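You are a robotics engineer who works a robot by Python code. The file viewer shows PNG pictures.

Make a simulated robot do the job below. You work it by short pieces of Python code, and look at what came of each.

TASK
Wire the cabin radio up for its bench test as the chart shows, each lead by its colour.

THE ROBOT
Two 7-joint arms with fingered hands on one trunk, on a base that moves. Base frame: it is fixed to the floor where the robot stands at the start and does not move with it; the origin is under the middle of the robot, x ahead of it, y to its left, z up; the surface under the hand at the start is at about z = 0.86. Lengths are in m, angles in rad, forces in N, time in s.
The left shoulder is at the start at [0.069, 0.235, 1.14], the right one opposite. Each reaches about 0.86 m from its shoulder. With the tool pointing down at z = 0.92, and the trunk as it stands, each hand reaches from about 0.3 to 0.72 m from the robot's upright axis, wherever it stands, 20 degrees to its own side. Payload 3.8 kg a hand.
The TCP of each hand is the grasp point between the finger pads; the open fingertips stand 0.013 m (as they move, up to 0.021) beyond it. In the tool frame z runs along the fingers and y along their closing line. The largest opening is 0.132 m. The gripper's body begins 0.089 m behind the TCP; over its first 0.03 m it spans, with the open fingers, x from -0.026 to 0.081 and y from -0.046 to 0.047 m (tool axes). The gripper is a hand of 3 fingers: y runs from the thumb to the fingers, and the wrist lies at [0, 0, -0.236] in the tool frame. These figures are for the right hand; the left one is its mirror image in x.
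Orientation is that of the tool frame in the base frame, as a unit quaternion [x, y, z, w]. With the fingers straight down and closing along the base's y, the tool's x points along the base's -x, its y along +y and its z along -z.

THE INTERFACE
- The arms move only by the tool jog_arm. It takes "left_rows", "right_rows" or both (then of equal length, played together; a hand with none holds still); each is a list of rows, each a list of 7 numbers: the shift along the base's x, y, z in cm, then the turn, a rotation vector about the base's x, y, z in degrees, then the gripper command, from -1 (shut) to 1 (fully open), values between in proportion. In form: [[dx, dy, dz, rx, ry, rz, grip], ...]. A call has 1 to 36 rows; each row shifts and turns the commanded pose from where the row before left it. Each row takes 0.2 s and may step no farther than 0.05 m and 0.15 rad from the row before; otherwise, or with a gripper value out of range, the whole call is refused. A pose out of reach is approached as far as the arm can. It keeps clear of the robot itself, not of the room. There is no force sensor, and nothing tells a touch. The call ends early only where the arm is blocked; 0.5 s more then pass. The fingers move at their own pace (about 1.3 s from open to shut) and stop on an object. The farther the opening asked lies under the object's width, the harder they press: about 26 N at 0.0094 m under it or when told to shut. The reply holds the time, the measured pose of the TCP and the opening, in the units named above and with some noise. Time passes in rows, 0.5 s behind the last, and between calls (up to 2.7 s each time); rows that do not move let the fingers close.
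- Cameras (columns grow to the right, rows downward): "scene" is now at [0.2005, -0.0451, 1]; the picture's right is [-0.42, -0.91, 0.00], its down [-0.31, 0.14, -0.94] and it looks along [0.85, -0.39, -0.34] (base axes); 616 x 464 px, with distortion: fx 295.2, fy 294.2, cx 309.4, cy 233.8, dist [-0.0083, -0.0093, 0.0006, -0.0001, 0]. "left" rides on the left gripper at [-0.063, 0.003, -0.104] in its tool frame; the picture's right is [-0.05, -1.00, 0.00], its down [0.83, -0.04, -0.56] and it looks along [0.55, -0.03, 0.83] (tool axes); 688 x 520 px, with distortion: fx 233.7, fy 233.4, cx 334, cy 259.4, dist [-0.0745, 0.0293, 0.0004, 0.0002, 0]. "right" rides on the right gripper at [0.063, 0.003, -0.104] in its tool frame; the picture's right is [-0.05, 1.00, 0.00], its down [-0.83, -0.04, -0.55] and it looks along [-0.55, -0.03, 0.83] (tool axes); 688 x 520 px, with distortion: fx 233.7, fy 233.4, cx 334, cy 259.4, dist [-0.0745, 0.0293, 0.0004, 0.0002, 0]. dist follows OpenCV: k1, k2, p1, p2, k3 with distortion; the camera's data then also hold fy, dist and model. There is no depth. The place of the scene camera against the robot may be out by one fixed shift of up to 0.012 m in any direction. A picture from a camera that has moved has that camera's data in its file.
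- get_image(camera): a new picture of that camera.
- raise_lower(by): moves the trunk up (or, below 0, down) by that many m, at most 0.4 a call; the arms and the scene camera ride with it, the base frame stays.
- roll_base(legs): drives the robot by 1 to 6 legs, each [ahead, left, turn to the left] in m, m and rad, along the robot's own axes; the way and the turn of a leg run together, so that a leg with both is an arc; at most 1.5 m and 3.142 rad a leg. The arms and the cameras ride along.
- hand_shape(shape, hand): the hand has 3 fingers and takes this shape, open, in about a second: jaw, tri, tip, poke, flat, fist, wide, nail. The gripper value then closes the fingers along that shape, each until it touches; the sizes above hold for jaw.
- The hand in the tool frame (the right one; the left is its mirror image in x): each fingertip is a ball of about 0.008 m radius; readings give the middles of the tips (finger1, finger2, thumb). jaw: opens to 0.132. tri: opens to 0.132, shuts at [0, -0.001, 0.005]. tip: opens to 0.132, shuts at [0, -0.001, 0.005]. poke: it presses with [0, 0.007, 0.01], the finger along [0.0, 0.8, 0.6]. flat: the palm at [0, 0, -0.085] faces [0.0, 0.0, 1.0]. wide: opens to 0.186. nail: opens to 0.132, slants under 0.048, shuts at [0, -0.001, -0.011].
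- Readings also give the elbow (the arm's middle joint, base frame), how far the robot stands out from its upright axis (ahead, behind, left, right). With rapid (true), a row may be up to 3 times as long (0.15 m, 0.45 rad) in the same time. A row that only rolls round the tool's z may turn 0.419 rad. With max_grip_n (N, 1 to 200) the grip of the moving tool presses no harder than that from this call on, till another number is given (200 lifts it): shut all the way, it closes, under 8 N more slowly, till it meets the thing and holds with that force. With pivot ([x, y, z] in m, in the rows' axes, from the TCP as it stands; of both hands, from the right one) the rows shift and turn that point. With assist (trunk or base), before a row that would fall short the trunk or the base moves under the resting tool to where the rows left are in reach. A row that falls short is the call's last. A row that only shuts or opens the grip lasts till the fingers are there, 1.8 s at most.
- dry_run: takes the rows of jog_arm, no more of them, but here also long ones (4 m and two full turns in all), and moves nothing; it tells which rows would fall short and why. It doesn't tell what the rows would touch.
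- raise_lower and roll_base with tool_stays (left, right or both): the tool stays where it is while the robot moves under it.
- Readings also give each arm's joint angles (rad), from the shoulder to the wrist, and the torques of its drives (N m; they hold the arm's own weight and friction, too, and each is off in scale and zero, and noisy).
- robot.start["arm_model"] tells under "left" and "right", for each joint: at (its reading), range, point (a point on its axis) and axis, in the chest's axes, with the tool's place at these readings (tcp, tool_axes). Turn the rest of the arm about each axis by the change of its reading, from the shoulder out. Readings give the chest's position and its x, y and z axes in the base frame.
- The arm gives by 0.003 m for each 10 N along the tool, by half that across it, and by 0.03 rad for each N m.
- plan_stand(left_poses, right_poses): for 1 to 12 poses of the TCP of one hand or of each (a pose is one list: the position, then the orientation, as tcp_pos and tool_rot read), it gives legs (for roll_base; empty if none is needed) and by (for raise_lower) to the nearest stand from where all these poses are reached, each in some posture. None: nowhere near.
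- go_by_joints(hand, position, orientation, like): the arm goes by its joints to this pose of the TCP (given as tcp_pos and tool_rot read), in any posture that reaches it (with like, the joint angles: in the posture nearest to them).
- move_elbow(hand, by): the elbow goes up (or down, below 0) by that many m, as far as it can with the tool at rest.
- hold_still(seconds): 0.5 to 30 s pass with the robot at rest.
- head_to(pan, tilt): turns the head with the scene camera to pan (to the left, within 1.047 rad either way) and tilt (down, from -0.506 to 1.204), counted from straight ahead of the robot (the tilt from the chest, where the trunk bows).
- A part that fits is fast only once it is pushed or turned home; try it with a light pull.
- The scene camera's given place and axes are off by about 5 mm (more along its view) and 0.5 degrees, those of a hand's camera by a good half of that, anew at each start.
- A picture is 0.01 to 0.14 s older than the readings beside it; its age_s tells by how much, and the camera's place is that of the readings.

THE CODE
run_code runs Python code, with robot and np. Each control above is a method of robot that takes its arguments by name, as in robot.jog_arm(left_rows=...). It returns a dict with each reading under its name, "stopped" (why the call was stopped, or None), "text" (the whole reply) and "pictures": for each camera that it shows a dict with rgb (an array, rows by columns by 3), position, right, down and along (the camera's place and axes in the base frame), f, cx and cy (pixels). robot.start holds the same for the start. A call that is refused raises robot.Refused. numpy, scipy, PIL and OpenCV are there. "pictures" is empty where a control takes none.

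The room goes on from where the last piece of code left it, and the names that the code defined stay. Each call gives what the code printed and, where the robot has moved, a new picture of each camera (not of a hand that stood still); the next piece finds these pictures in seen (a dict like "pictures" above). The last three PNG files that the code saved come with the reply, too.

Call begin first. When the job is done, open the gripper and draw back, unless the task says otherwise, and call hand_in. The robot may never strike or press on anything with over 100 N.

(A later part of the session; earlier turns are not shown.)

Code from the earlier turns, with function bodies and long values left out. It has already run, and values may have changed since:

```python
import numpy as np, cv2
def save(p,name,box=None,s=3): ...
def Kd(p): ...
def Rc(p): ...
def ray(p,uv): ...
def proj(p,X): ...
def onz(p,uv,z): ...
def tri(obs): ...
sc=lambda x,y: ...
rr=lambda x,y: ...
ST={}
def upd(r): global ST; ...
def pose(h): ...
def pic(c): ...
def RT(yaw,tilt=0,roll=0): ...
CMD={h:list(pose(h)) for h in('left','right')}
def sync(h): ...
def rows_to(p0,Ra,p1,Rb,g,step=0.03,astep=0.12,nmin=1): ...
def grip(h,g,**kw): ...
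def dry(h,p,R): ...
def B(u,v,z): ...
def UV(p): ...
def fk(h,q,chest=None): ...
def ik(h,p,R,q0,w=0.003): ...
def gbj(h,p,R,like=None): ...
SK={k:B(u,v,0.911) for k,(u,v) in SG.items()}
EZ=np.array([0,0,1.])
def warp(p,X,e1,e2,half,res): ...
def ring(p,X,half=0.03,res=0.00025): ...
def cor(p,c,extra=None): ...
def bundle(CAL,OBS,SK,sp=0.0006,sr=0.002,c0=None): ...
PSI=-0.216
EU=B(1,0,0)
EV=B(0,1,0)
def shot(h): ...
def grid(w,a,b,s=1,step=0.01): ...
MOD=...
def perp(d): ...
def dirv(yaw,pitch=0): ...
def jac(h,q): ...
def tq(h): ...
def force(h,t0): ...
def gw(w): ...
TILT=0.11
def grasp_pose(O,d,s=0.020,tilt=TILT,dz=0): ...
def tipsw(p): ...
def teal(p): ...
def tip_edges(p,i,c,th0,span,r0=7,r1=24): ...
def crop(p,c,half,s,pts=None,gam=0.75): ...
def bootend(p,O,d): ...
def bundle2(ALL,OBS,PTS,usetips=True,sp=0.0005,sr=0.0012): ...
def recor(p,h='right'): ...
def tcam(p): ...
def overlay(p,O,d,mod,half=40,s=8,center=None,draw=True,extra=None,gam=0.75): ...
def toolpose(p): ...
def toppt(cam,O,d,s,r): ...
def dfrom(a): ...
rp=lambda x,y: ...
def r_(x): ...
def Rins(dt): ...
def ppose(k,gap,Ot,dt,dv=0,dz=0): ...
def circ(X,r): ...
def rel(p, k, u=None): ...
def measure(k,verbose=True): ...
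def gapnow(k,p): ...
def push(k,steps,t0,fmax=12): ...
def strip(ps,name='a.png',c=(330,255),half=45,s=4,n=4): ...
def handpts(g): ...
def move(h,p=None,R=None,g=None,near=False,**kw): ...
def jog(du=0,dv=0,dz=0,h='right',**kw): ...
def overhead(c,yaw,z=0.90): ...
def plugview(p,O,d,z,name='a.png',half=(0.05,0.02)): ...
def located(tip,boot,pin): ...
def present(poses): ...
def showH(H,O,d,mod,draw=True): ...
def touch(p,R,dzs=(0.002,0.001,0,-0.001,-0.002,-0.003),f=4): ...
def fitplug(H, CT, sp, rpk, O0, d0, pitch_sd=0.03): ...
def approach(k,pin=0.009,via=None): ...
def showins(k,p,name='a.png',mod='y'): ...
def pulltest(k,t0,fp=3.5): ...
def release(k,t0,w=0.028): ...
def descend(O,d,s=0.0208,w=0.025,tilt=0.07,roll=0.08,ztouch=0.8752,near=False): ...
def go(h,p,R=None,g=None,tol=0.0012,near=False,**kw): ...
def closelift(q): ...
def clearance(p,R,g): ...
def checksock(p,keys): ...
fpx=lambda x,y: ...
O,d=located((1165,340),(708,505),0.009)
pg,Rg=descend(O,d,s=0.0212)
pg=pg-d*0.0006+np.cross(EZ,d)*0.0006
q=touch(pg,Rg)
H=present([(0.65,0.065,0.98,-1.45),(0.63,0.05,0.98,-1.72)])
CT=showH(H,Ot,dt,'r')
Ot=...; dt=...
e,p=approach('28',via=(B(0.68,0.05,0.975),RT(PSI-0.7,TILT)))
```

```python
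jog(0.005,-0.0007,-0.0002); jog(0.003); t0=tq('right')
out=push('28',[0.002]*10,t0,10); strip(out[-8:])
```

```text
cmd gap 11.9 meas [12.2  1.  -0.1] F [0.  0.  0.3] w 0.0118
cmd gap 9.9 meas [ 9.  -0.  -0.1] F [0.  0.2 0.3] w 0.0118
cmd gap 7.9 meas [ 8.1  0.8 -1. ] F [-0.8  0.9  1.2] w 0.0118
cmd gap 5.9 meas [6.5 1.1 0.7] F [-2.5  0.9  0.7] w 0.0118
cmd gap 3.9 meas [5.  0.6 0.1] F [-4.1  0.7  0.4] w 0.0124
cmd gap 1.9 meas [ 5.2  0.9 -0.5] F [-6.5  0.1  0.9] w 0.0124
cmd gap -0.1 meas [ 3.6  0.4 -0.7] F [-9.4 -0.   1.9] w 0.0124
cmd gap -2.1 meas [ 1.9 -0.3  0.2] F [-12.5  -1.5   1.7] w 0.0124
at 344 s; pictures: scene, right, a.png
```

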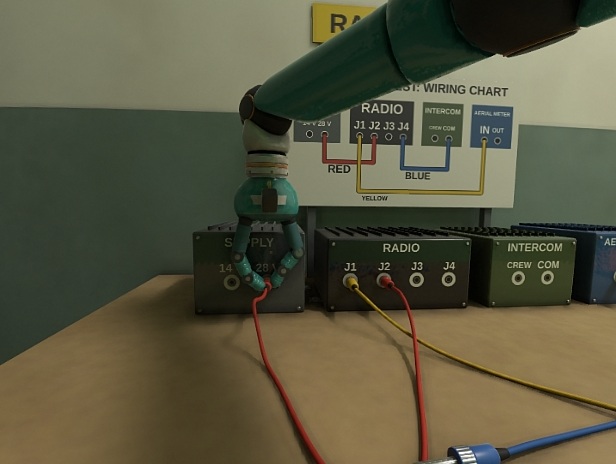

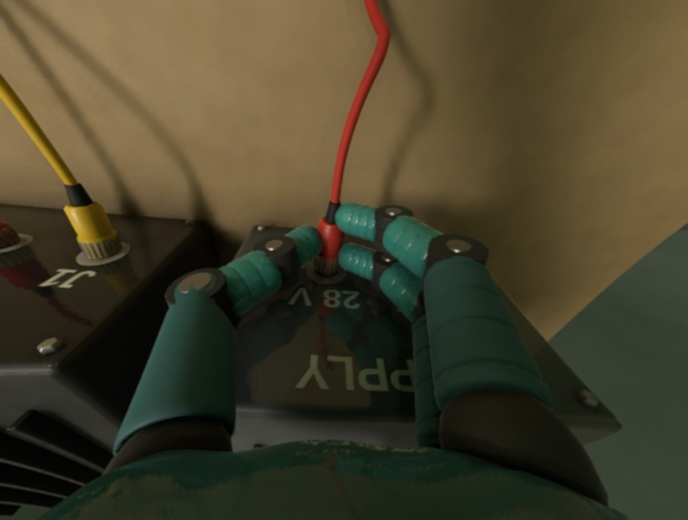

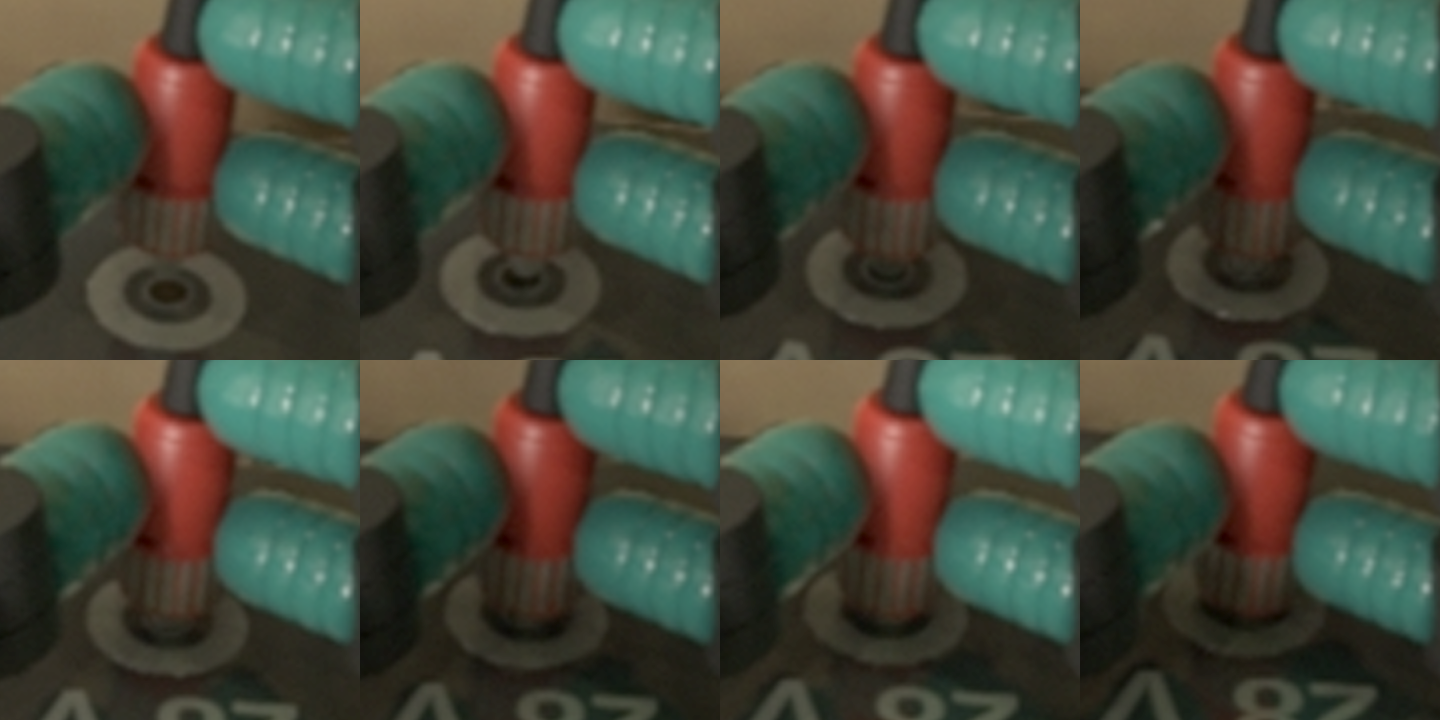

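```python
out2=push('28',[0.0015]*7,t0,18); strip(out[-1:]+out2); print(ST['right_fingertips'])
```

```text
cmd gap -3.6 meas [-0.8 -0.1  0. ] F [-10.2  -0.9   1.9] w 0.0122
cmd gap -5.1 meas [-1.1 -1.   0.2] F [-10.7  -0.7   2.7] w 0.0123
cmd gap -6.6 meas [-1.3 -0.9  0.1] F [-12.8  -1.    2. ] w 0.0123
cmd gap -8.1 meas [-1.2 -0.4  0.8] F [-17.5  -2.1   2.8] w 0.0123
cmd gap -9.6 meas [-1.2 -0.5  0.8] F [-20.2  -2.6   2.7] w 0.0123
[[0.0119, 0.0104, 0.0046], [-0.0122, 0.0115, 0.0043], [-0.0006, -0.0116, 0.0019]]
at 347 s; pictures: scene, right, a.png
```

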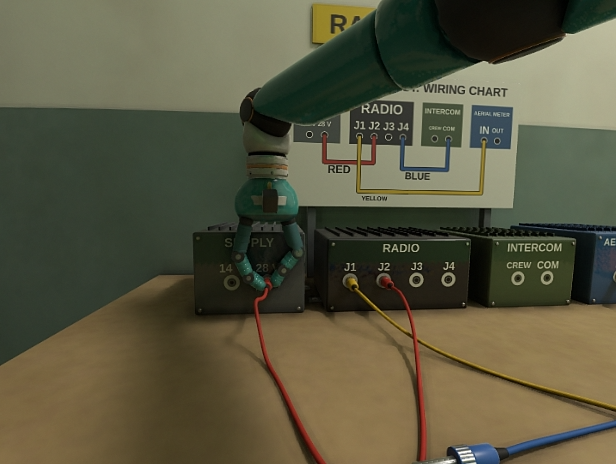

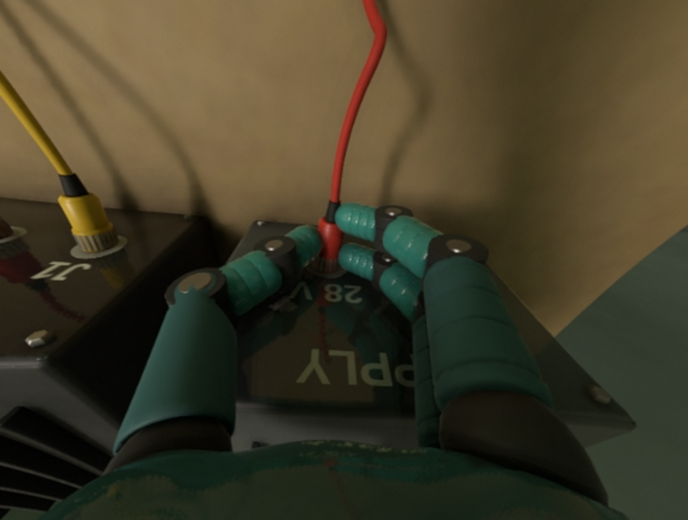

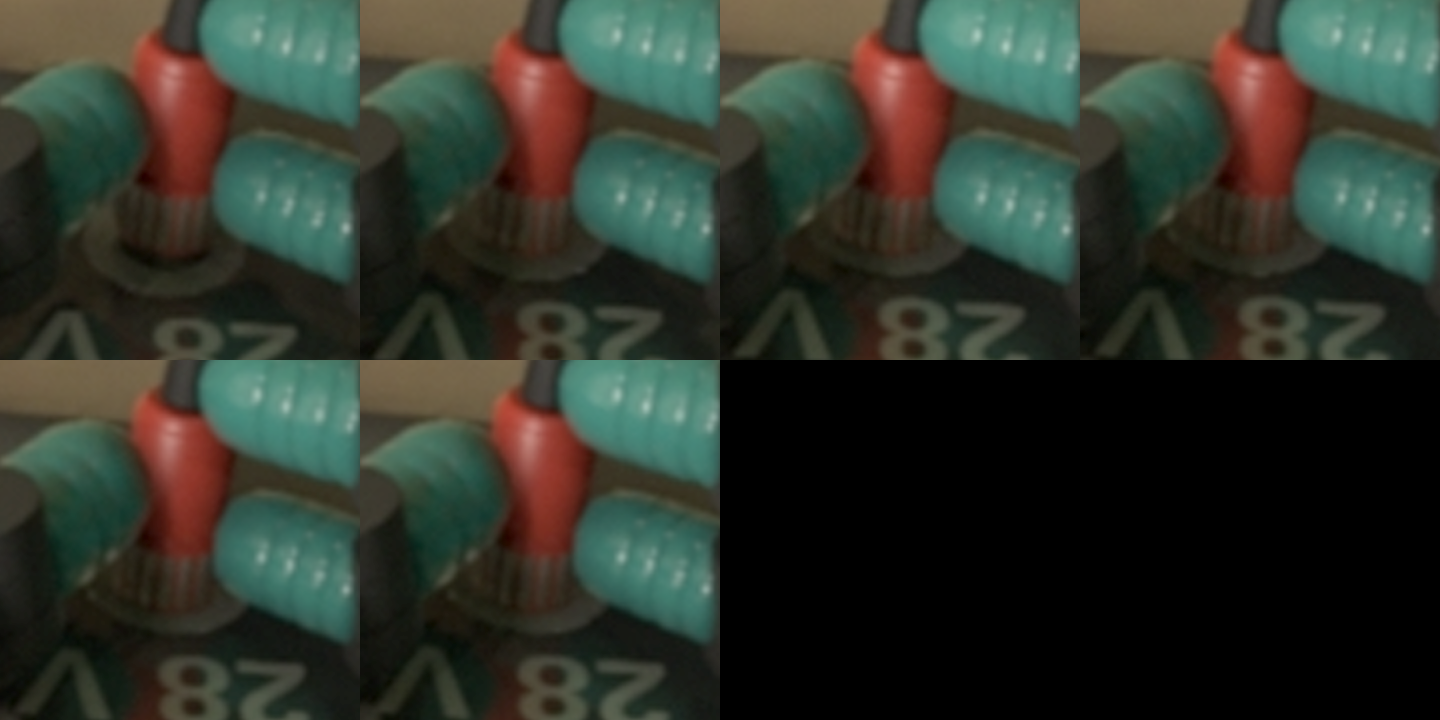

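```python
o1=pulltest('28',t0,3.0); o2=release('28',t0,w=0.025)
strip([out2[-1],o1[-1]]+o2,'b.png')
move('right',B(0.68,-0.05,1.0),RT(PSI,0)); grip('right',1)
move('right',B(0.62,-0.22,1.12),RT(PSI,0))
pv=shot('right')
w,a,b=warp(pv,B(0.63,-0.25,0.865),-EV,-EU,(0.42,0.23),0.0006); save(grid(np.uint8(255*(w/255.)**0.8),a,b,step=0.05),'a.png',None,1)
```

```text
cmd gap -6.6 meas [-1.1 -0.4  0.7] F [-15.1  -1.5   2.3] w 0.0123
cmd gap -3.6 meas [-0.9 -0.1  0.6] F [-9.7 -0.7  1.3] w 0.0123
cmd gap -0.6 meas [-0.9 -0.2  0.3] F [-1.7  0.8  0.2] w 0.0124
cmd gap 0.9 meas [-1.2 -0.2  0.4] F [1.2 0.2 4.3] w 0.0124
cmd gap 2.4 meas [-1.  -0.1 -0.1] F [4.8 0.5 2. ] w 0.0123
cmd gap -0.6 meas [-0.9 -0.8 -0.1] F [-1.1  0.2  1.4] w 0.0123
cmd gap -2.6 meas [-1.  -0.8  0. ] F [-4.7  0.1  2.3] w 0.0124
cmd gap -4.6 meas [-1.3 -0.3  0.5] F [-9.6 -1.7  3.6] w 0.0124
cmd gap -0.6 meas [-1.1 -0.3  0.5] F [-2.4 -0.4  1.5] w 0.0123
right UV [ 0.6815 -0.0507  0.9999] err mm [ 1.5 -0.7 -0.1] deg [ 0.25 -0.2  -0.14] w 0.0254
w 0.1306 [[0.0121, 0.0736, 0.0054], [-0.0127, 0.0741, 0.0056], [-0.0009, -0.0752, 0.0041]]
right UV [ 0.6204 -0.218   1.1203] err mm [0.4 2.  0.3] deg [ 0.13 -0.1  -0.25] w 0.1306
at 361 s; pictures: scene, right, b.png, a.png
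```

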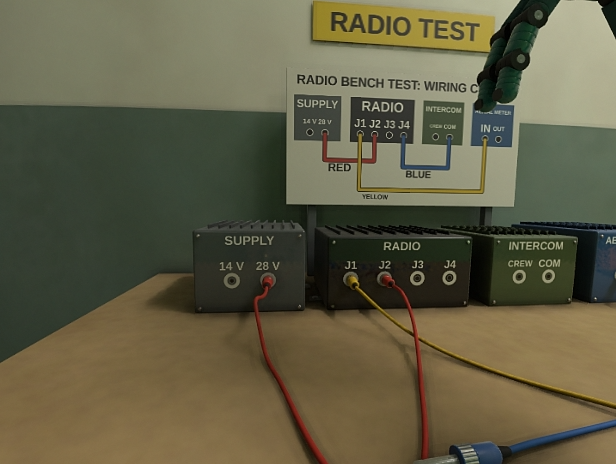

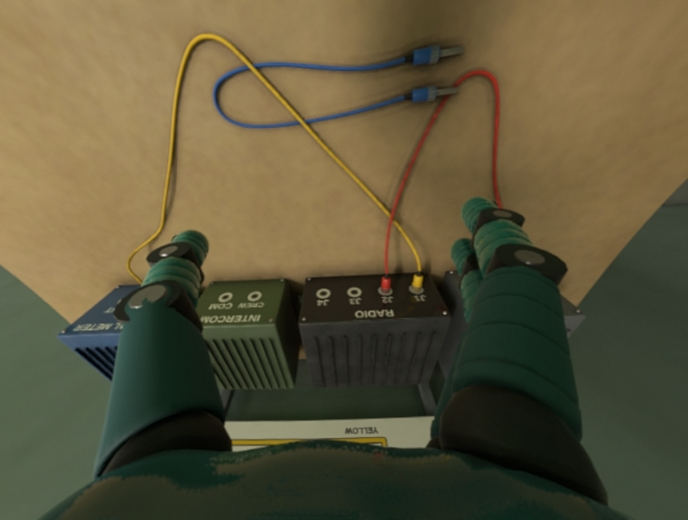

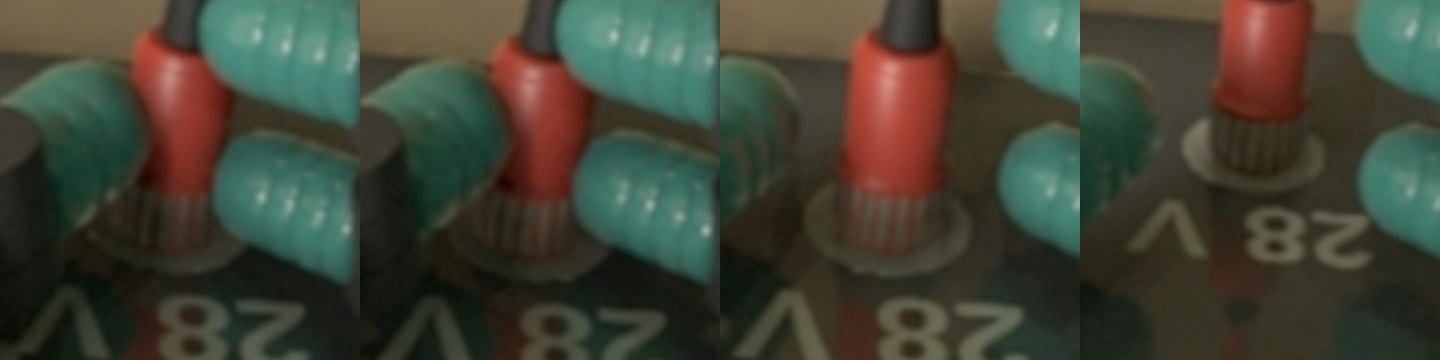

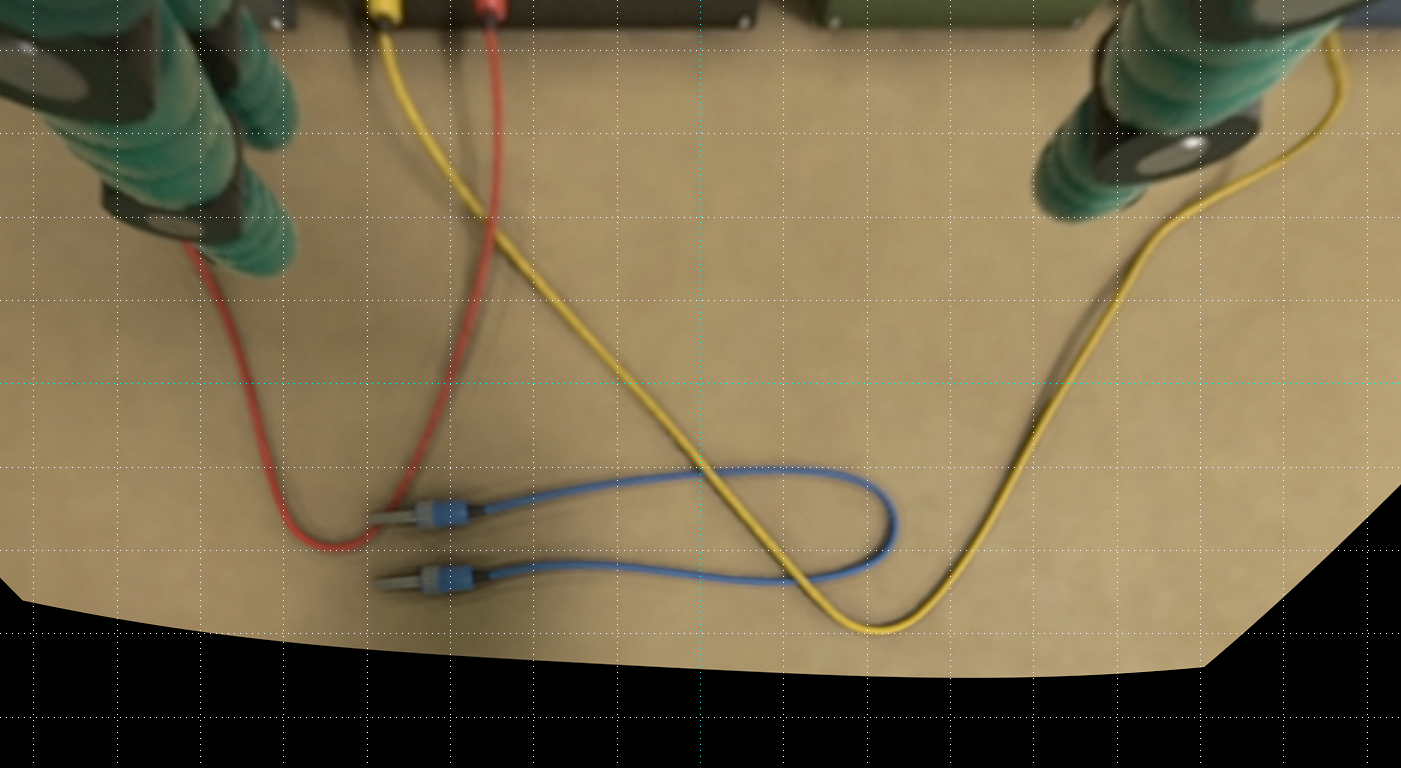

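```python
p_,R_=overhead(B(0.532,-0.098,0.869),PSI+1.62,0.91)
print(dry('right',p_+EZ*0.06,R_))
move('right',p_+EZ*0.08+EU*0.03,R_); grip('right',gw(0.1)); go('right',p_,R_); print(ST['right_joint angles'])
pv=shot('right')
w,a,b=warp(pv,B(0.532,-0.09,0.869),-EV,-EU,(0.06,0.045),0.0001); save(grid(np.uint8(255*(w/255.)**0.7),a,b),'a.png',None,1)
```

```text
every row is in reach
right fingertips at the last pose, as now bent (base frame): [[0.431, -0.164, 0.964], [0.435, -0.14, 0.964], [0.58, -0.177, 0.965]]
right UV [ 0.561  -0.0495  0.9887] err mm [ 1.3  3.6 -1.3] deg [0.07 0.09 0.06] w 0.1306
w 0.0965 [[0.0115, 0.057, 0.0047], [-0.012, 0.0573, 0.0051], [-0.0009, -0.0588, 0.0044]]
right UV [ 0.5314 -0.0545  0.9099] err mm [ 1.6 -1.4 -0.1] deg [-0.02  0.16 -0.26] w 0.0966
[2.084, 1.035, -1.651, 2.299, 1.689, -1.23, -1.52]
at 367 s; pictures: scene, right, a.png
```

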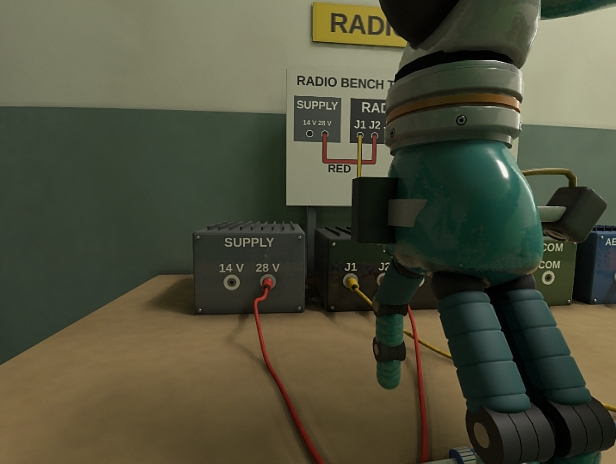

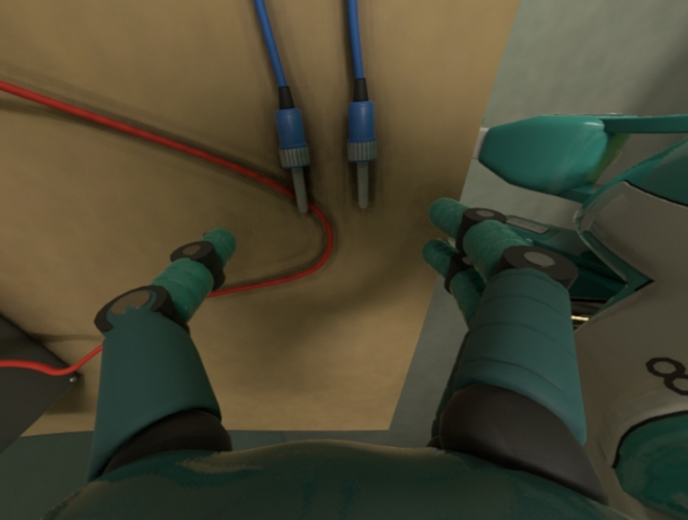

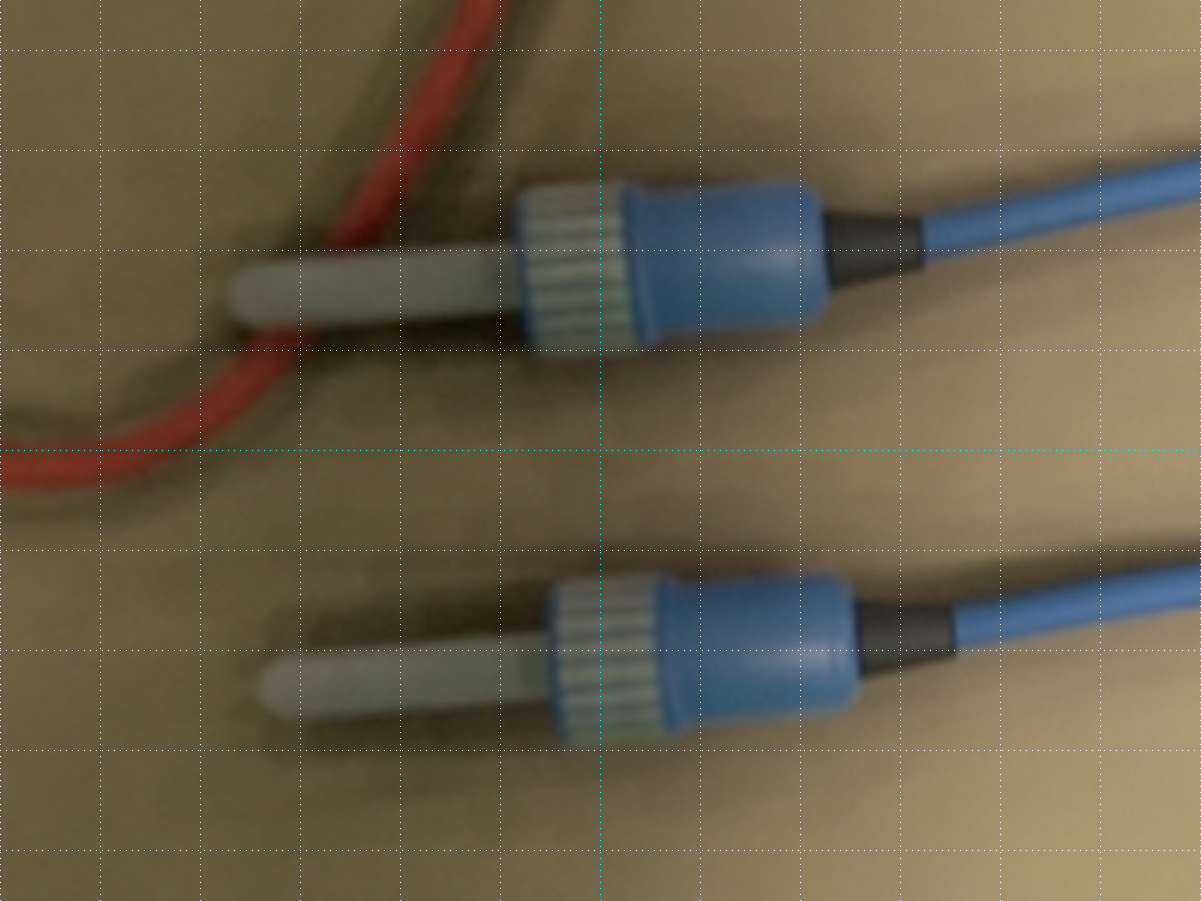

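```python
MOD['b']=[(-0.030,0.0005),(-0.029,0.0022),(-0.0268,0.0032),(0,0.0032),(0,0.0075),(0.001,0.00825),(0.0102,0.00825),(0.012,0.008),(0.0123,0.0071),(0.028,0.0071),(0.030,0.0053),(0.030,0.0039),(0.040,0.0027)]
fpx=lambda x,y:B(0.532-(y-450)*1e-4,-0.09-(x-600)*1e-4,0.869)
On,dn=located((258,690),(955,629),0.030)
O,d=located((228,296),(922,240),0.030)
move('right',CMD['right'][0]+EZ*0.03,g=gw(0.03)); move('right',nmin=4,quiet=True)
pg,Rg=descend(O,d,s=0.0215)
q=shot('right')
Opre=Rg.inv().apply(O-pg-EZ*0.004);dpre=Rg.inv().apply(d); print(Opre,dpre)
save(overlay(tcam(q),Opre,dpre,MOD['b'],55,8,center=(330,250)),'a.png',None,1)
```

```text
L 0.06996642051727384 O [ 0.5106 -0.0857  0.869 ] yaw 95.00166433129596
L 0.06962557001561999 O [ 0.5498 -0.0825  0.869 ] yaw 94.61329528612501
right UV [ 0.5314 -0.0548  0.9394] err mm [ 1.6 -1.7 -0.6] deg [ 0.05  0.25 -0.26] w 0.0604
clear (np.float64(0.22350794856727463), np.float64(-0.001489968616218973), np.float64(0.13589792765129222))
w 0.0242 [[0.0124, 0.0208, 0.0051], [-0.0119, 0.0202, 0.0048], [0.0001, -0.0218, 0.005]]
right UV [ 0.5527 -0.1046  0.8975] err mm [ 0.7 -0.4  0.3] deg [ 0.01 -0.16 -0.12] w 0.0237
[-0.021  -0.0005  0.0117] [-0.9976 -0.      0.0699]
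at 374 s; pictures: scene, right, a.png
```

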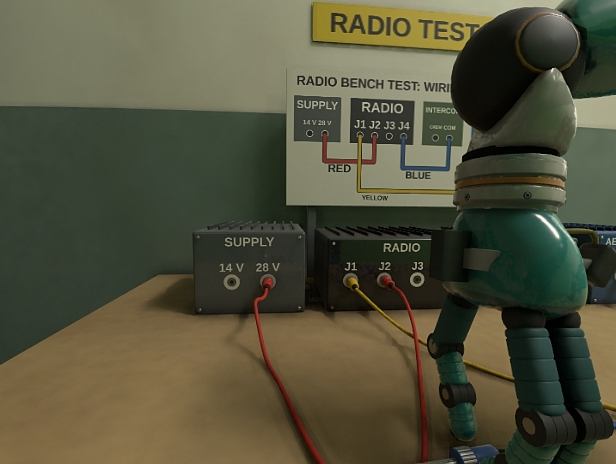

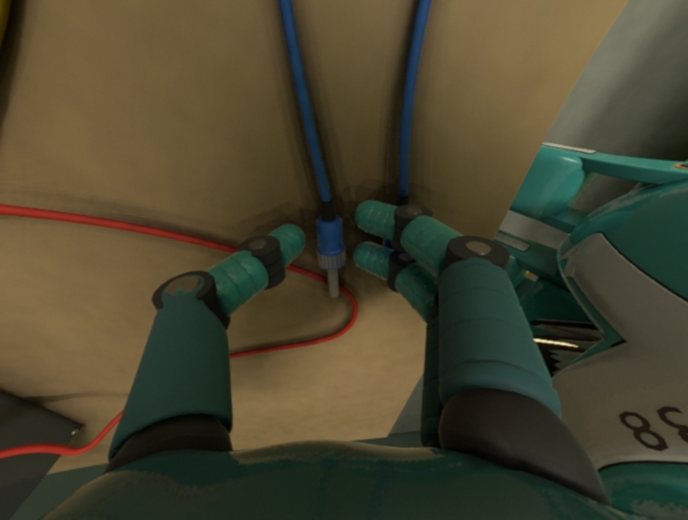

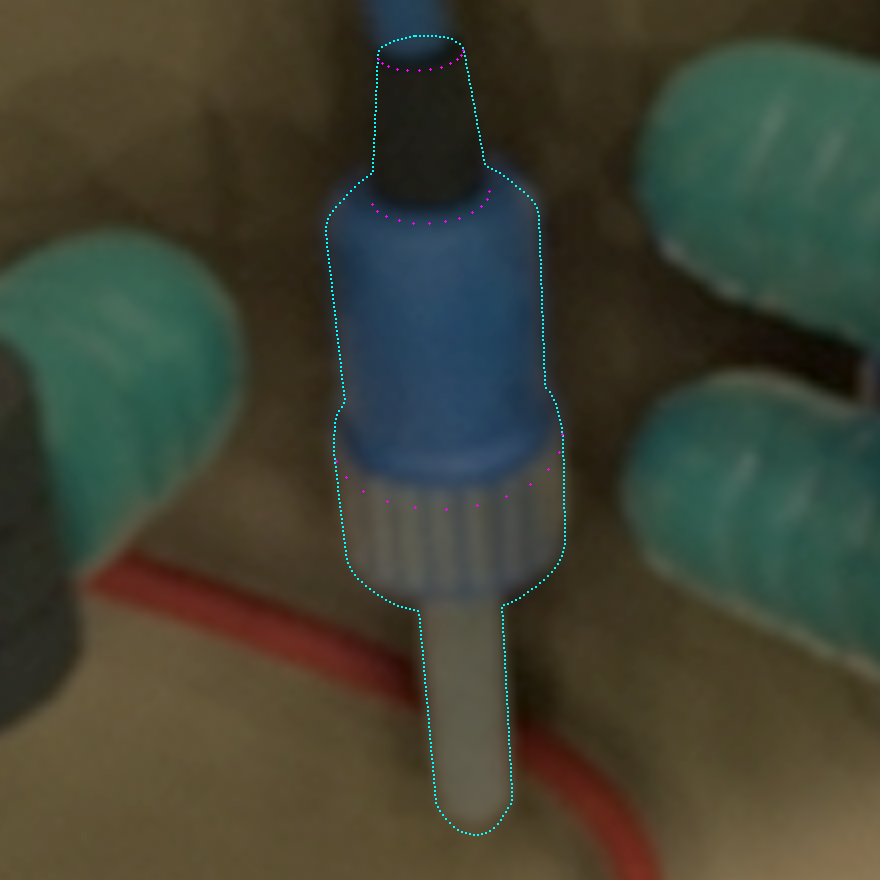

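```python
grip('right',gw(0.019),near=True)
q=touch(pg,Rg,dzs=(0.002,0.001,0,-0.001,-0.002),f=3.5); closelift(q)
```

```text
w 0.0186 [[0.0123, 0.0172, 0.0051], [-0.0114, 0.0181, 0.0057], [0.0005, -0.0187, 0.0038]]
0.002 [0.5 0.1 2.7] [-0.2 -0.2  1.2] 0.0187 [0.0051 0.0057 0.0038]
0.001 [1.  0.7 1.9] [-0.2 -0.3  1.2] 0.0187 [0.0051 0.0057 0.0038]
0 [ 1.  -0.5  1.1] [0.2 0.  0.6] 0.0187 [0.0051 0.0057 0.0038]
-0.001 [ 1.3 -0.4  1. ] [ 0.1 -0.6  3.6] 0.0187 [0.0051 0.0057 0.0038]
w 0.0102 [[0.0115, 0.0108, 0.006], [-0.0124, 0.0125, 0.005], [-0.0001, -0.0136, 0.0039]]
0.0107
0.0107
0.0107 [[0.0115, 0.0108, 0.006], [-0.0124, 0.0125, 0.005], [-0.0009, -0.0126, 0.003]]
at 380 s; pictures: scene, right, b.png
```

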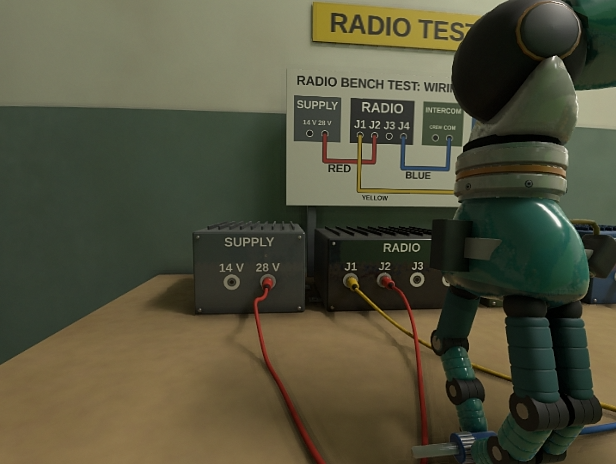

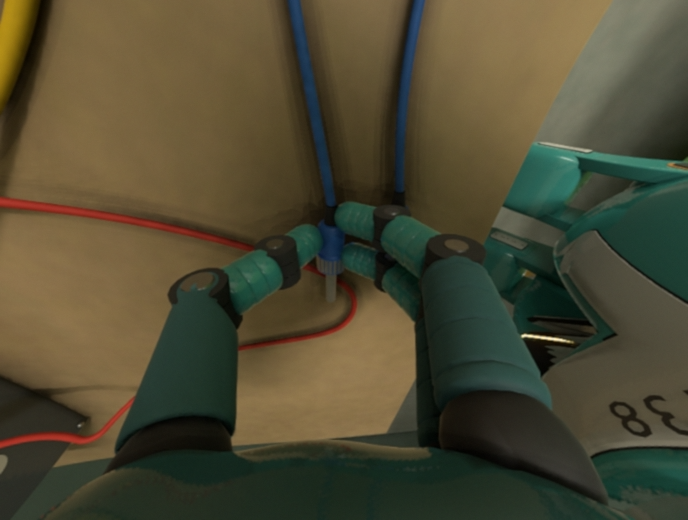

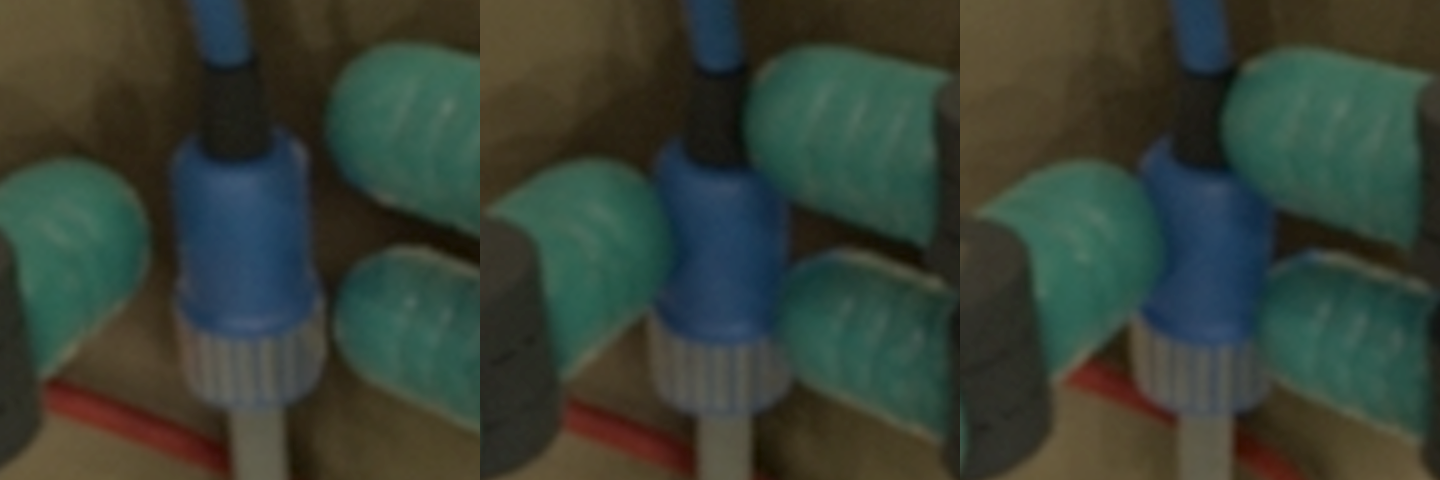

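```python
jog(0,0,0.045,step=0.012); print(ST['right_width']); assert ST['right_width']>0.005
move('right',B(0.60,0.0,0.935),RT(PSI+1.6,TILT),step=0.015)
H=present([(0.62,0.02,0.975,1.7)])
move('right',B(0.61,0.07,0.975),RT(PSI+1.9,TILT),step=0.015); H.append((shot('right'),shot('scene')))
Ot=np.array([-0.021,-0.001,0.0085]); dt=dfrom([-0.07,0.07])
def showH(H,O,d,mod,draw=True):
    ims=[];CT=[]
    for pr,ps in H:
        t,R=toolpose(pr); c_=np.floor(proj(ps,t+R.apply(O+d*(0.004 if mod=='b' else -0.004)))); CT.append(c_)
        ims.append(overlay(ps,t+R.apply(O),R.apply(d),MOD[mod],45,8,center=c_,draw=draw))
    save(np.hstack(ims),'a.png',None,1)
    save(overlay(tcam(H[-1][0]),O,d,MOD[mod],55,8,center=(330,250),draw=draw),'b.png',None,1)
    return CT
CT=showH(H,Ot,dt,'b')
```

```text
0.0107
right UV [0.6011 0.0007 0.9381] err mm [1.1 0.7 3.1] deg [-0.13  0.09 -0.02] w 0.0106
right UV [0.619  0.0222 0.9767] err mm [-1.   2.2  1.7] deg [-0.02  0.28 -0.12] w 0.0106
right UV [0.6113 0.0689 0.9782] err mm [ 1.3 -1.1  3.2] deg [-0.18 -0.16 -0.16] w 0.0106
at 386 s; pictures: scene, right, a.png, b.png
```

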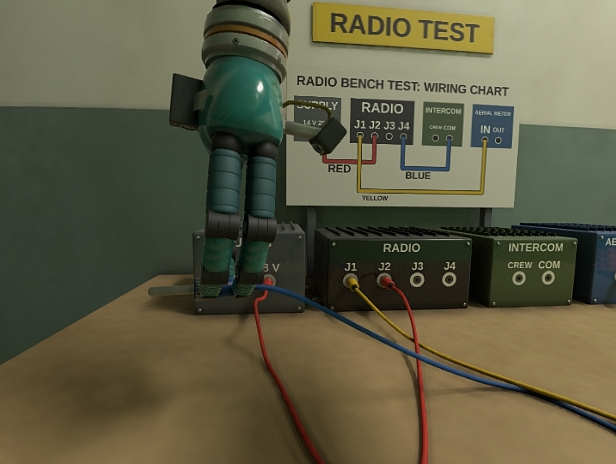

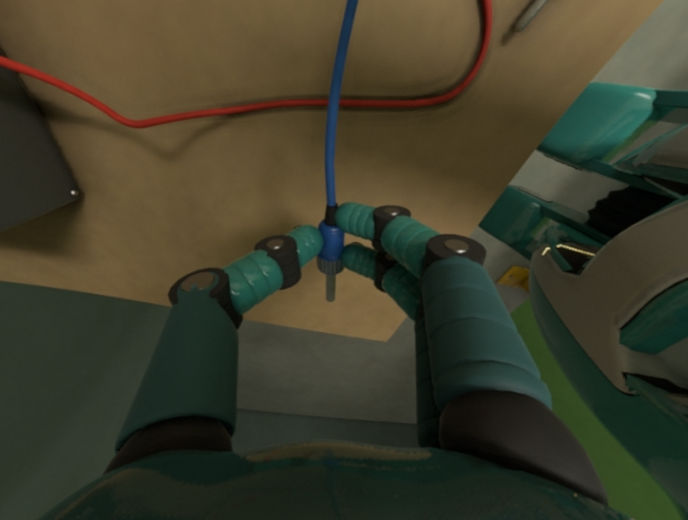

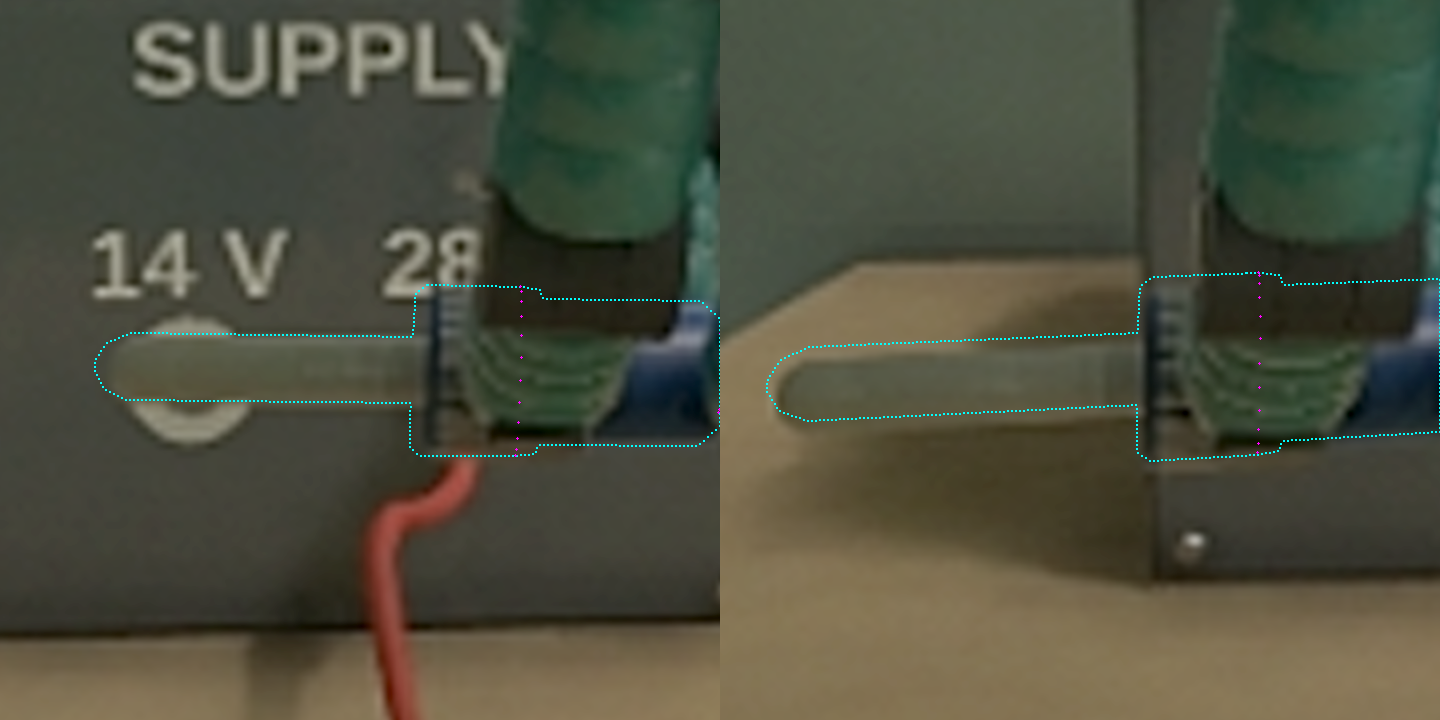

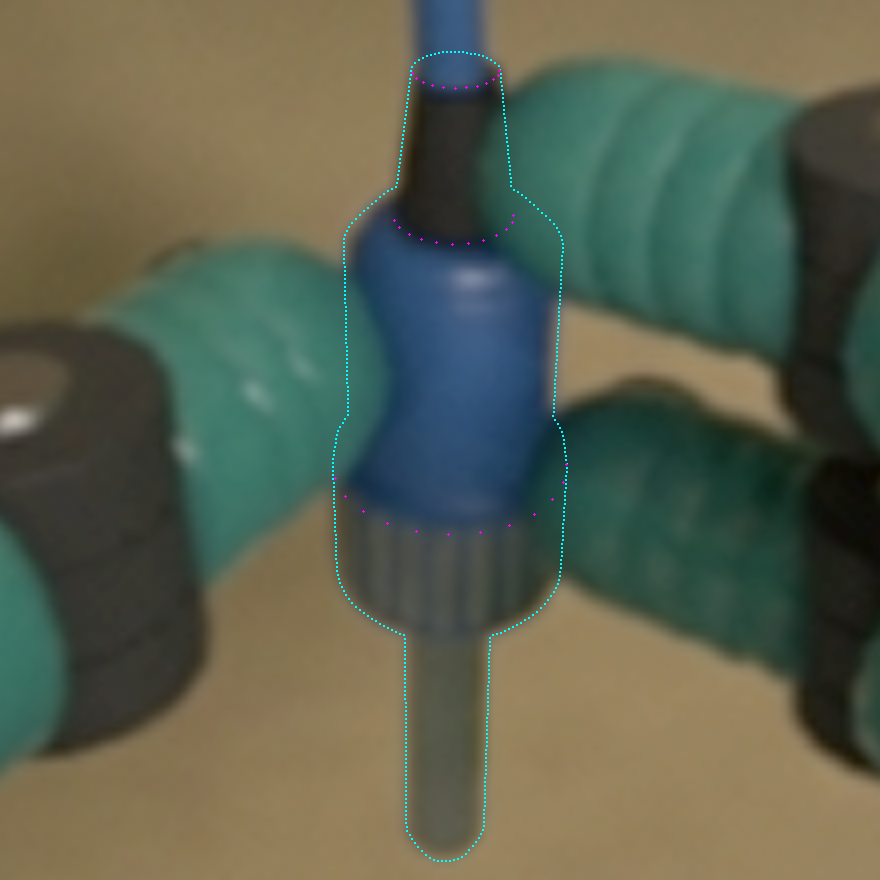

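```python
Ot,dt=fitplug(H,CT,[[(0.0003,0,(430,374)),(-0.0268,0,(141,371))],[(0.0003,0,(428,379)),(-0.0268,0,(94,396))]],[(-0.0268,0,(443,822)),(0.040,0.00225,(452,92)),(0.0102,0.00825,(448,529))],Ot,dt)
move('right',B(0.59,0.13,0.965),RT(PSI+1.65,TILT),step=0.012)
print(UV(pose('left')[0]))
upd(robot.head_to(pan=-0.75,tilt=0.55)); ps=shot('scene'); pl=pic('left')
save(ps,'a.png',None,2); save(pl,'b.png',(300,200,560,450),4)
```

```text
fit [-0.0211 -0.0011  0.0089 -0.0683  0.0757] sd [0.0003 0.0002 0.0004 0.0056 0.0077]
[-0.9 -0.3  0.1  0.2 -0.2 -0.3 -0.1 -0.1  0.2 -0.8  0.2 -1.8 -0.2  1.2
 -0.3 -2.1 -0.2 -0.2 -0.9 -1.   0.2]
right UV [0.5913 0.1298 0.9677] err mm [ 1.3 -0.2  2.7] deg [-0.3   0.07 -0.12] w 0.01
[0.5319 0.3984 1.0979]
at 389 s; pictures: scene, right, a.png, b.png
```

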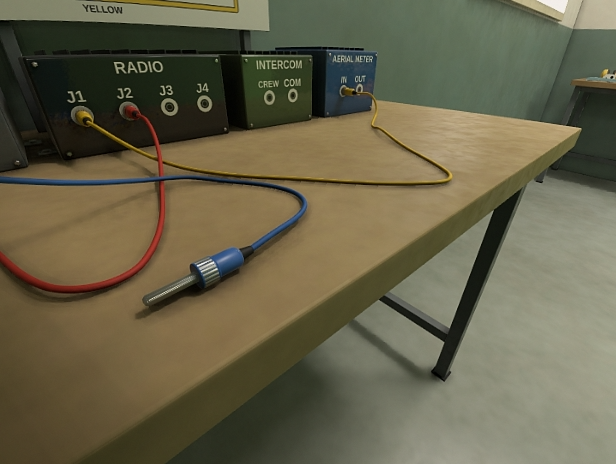

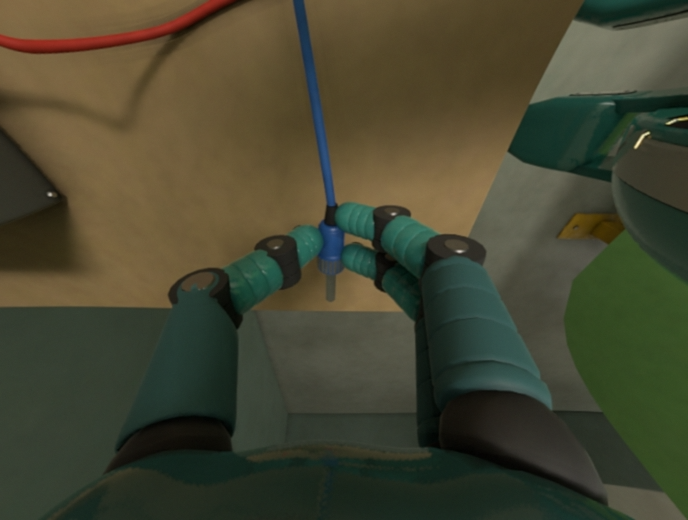

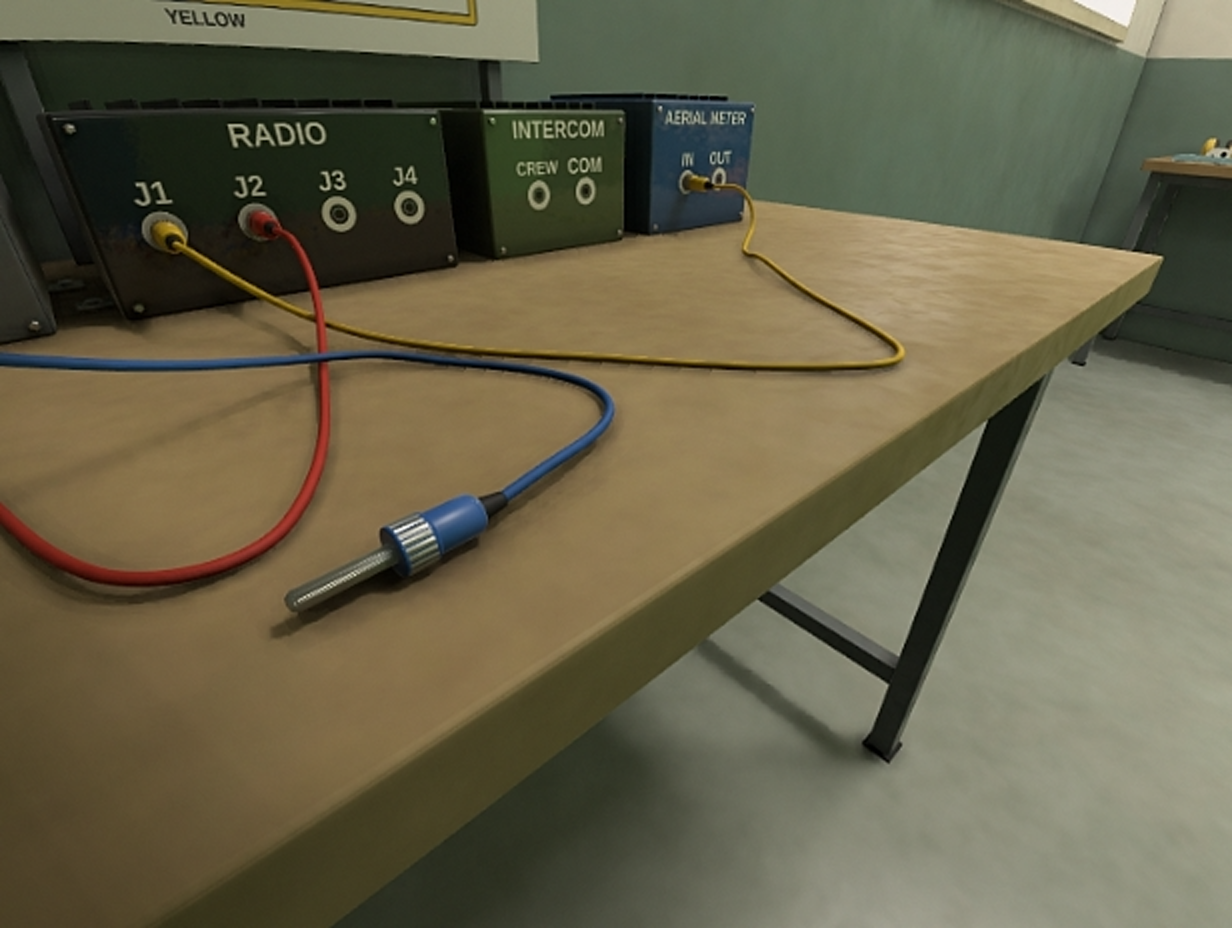

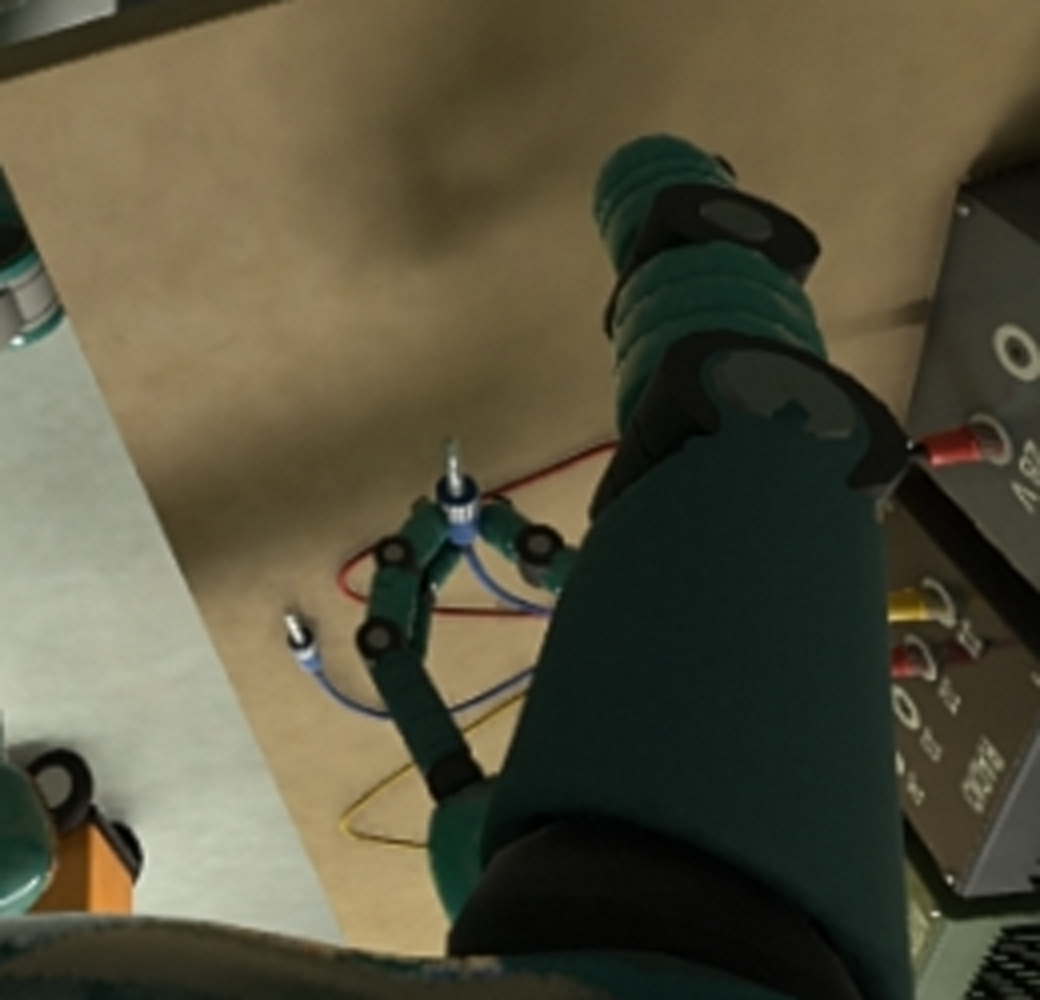

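```python
move('right',B(0.66,0.03,1.05),RT(PSI+1.3,TILT),step=0.02)
move('right',B(0.68,-0.15,1.10),RT(PSI+0.7,TILT),step=0.02)
s1=pic('scene')
move('right',B(0.68,-0.33,1.03),RT(PSI+0.2,TILT),step=0.02)
s2=pic('scene')
save(np.hstack([s1['rgb'],s2['rgb']]),'b.png',None,1)
def approach(k,pin=0.009,via=None,far=0.09):
    p_,R_=ppose(k,far+pin,Ot,dt,dz=0.04)
    if via is not None: move('right',*via,astep=0.1,step=0.025)
    move('right',p_,R_,astep=0.1,step=0.02)
    p_,R_=ppose(k,0.026+pin,Ot,dt)
    go('right',p_,R_,step=0.015); print(ST['right_joint angles'])
    e,p=measure(k)
    jog(e[0]-0.019-pin,e[1],e[2]); e,p=measure(k)
    jog(e[0]-0.014-pin,e[1]*0.6,e[2]*0.6); e,p=measure(k)
    return e,p
e,p=approach('COM',pin=0.030,far=0.06)
def showins(k,p,name='a.png',mod='y'):
    ps=shot('scene'); t,R=toolpose(p)
    save(np.hstack([overlay(tcam(p),Ot,dt,MOD[mod],70,6,center=(330,272)),crop(ps,proj(ps,SK[k]-EU*0.03),35,12)]),name,None,1)
showins('COM',p,mod='b')
```

```text
right UV [0.6618 0.0286 1.0505] err mm [ 1.8 -1.4  0.5] deg [-0.03 -0.17 -0.25] w 0.01
right UV [ 0.6792 -0.1507  1.1027] err mm [-0.8 -0.7  2.7] deg [ 0.12  0.24 -0.03] w 0.0095
right UV [ 0.6799 -0.3299  1.0325] err mm [-0.1  0.1  2.5] deg [-0.03 -0.13 -0.12] w 0.0094
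right UV [ 0.732  -0.427   0.9611] err mm [ 2.5 -0.6  0.2] deg [-0.01 -0.04 -0.25] w 0.0095
right UV [ 0.7639 -0.4274  0.9209] err mm [ 0.3 -1.   0. ] deg [-0.01 -0.04 -0.25] w 0.0093
[1.902, 1.428, -1.756, 1.216, 1.916, -1.279, -1.492]
socket - plug front (u,v,z) mm [55.7  0.4 -0.5] by readings [55.7  0.8 -0.7] axis [ 1.     -0.0038  0.0008] r 0.0122 w 0.0093
socket - plug front (u,v,z) mm [48.2  0.8  0.3] by readings [48.2  1.3 -0.8] axis [ 1.     -0.0051  0.0025] r 0.0121 w 0.0093
socket - plug front (u,v,z) mm [44.3 -0.3 -0.5] by readings [44.3 -0.5  0.1] axis [ 1.     -0.0044  0.0013] r 0.0122 w 0.0093
at 401 s; pictures: scene, right, b.png, a.png
```

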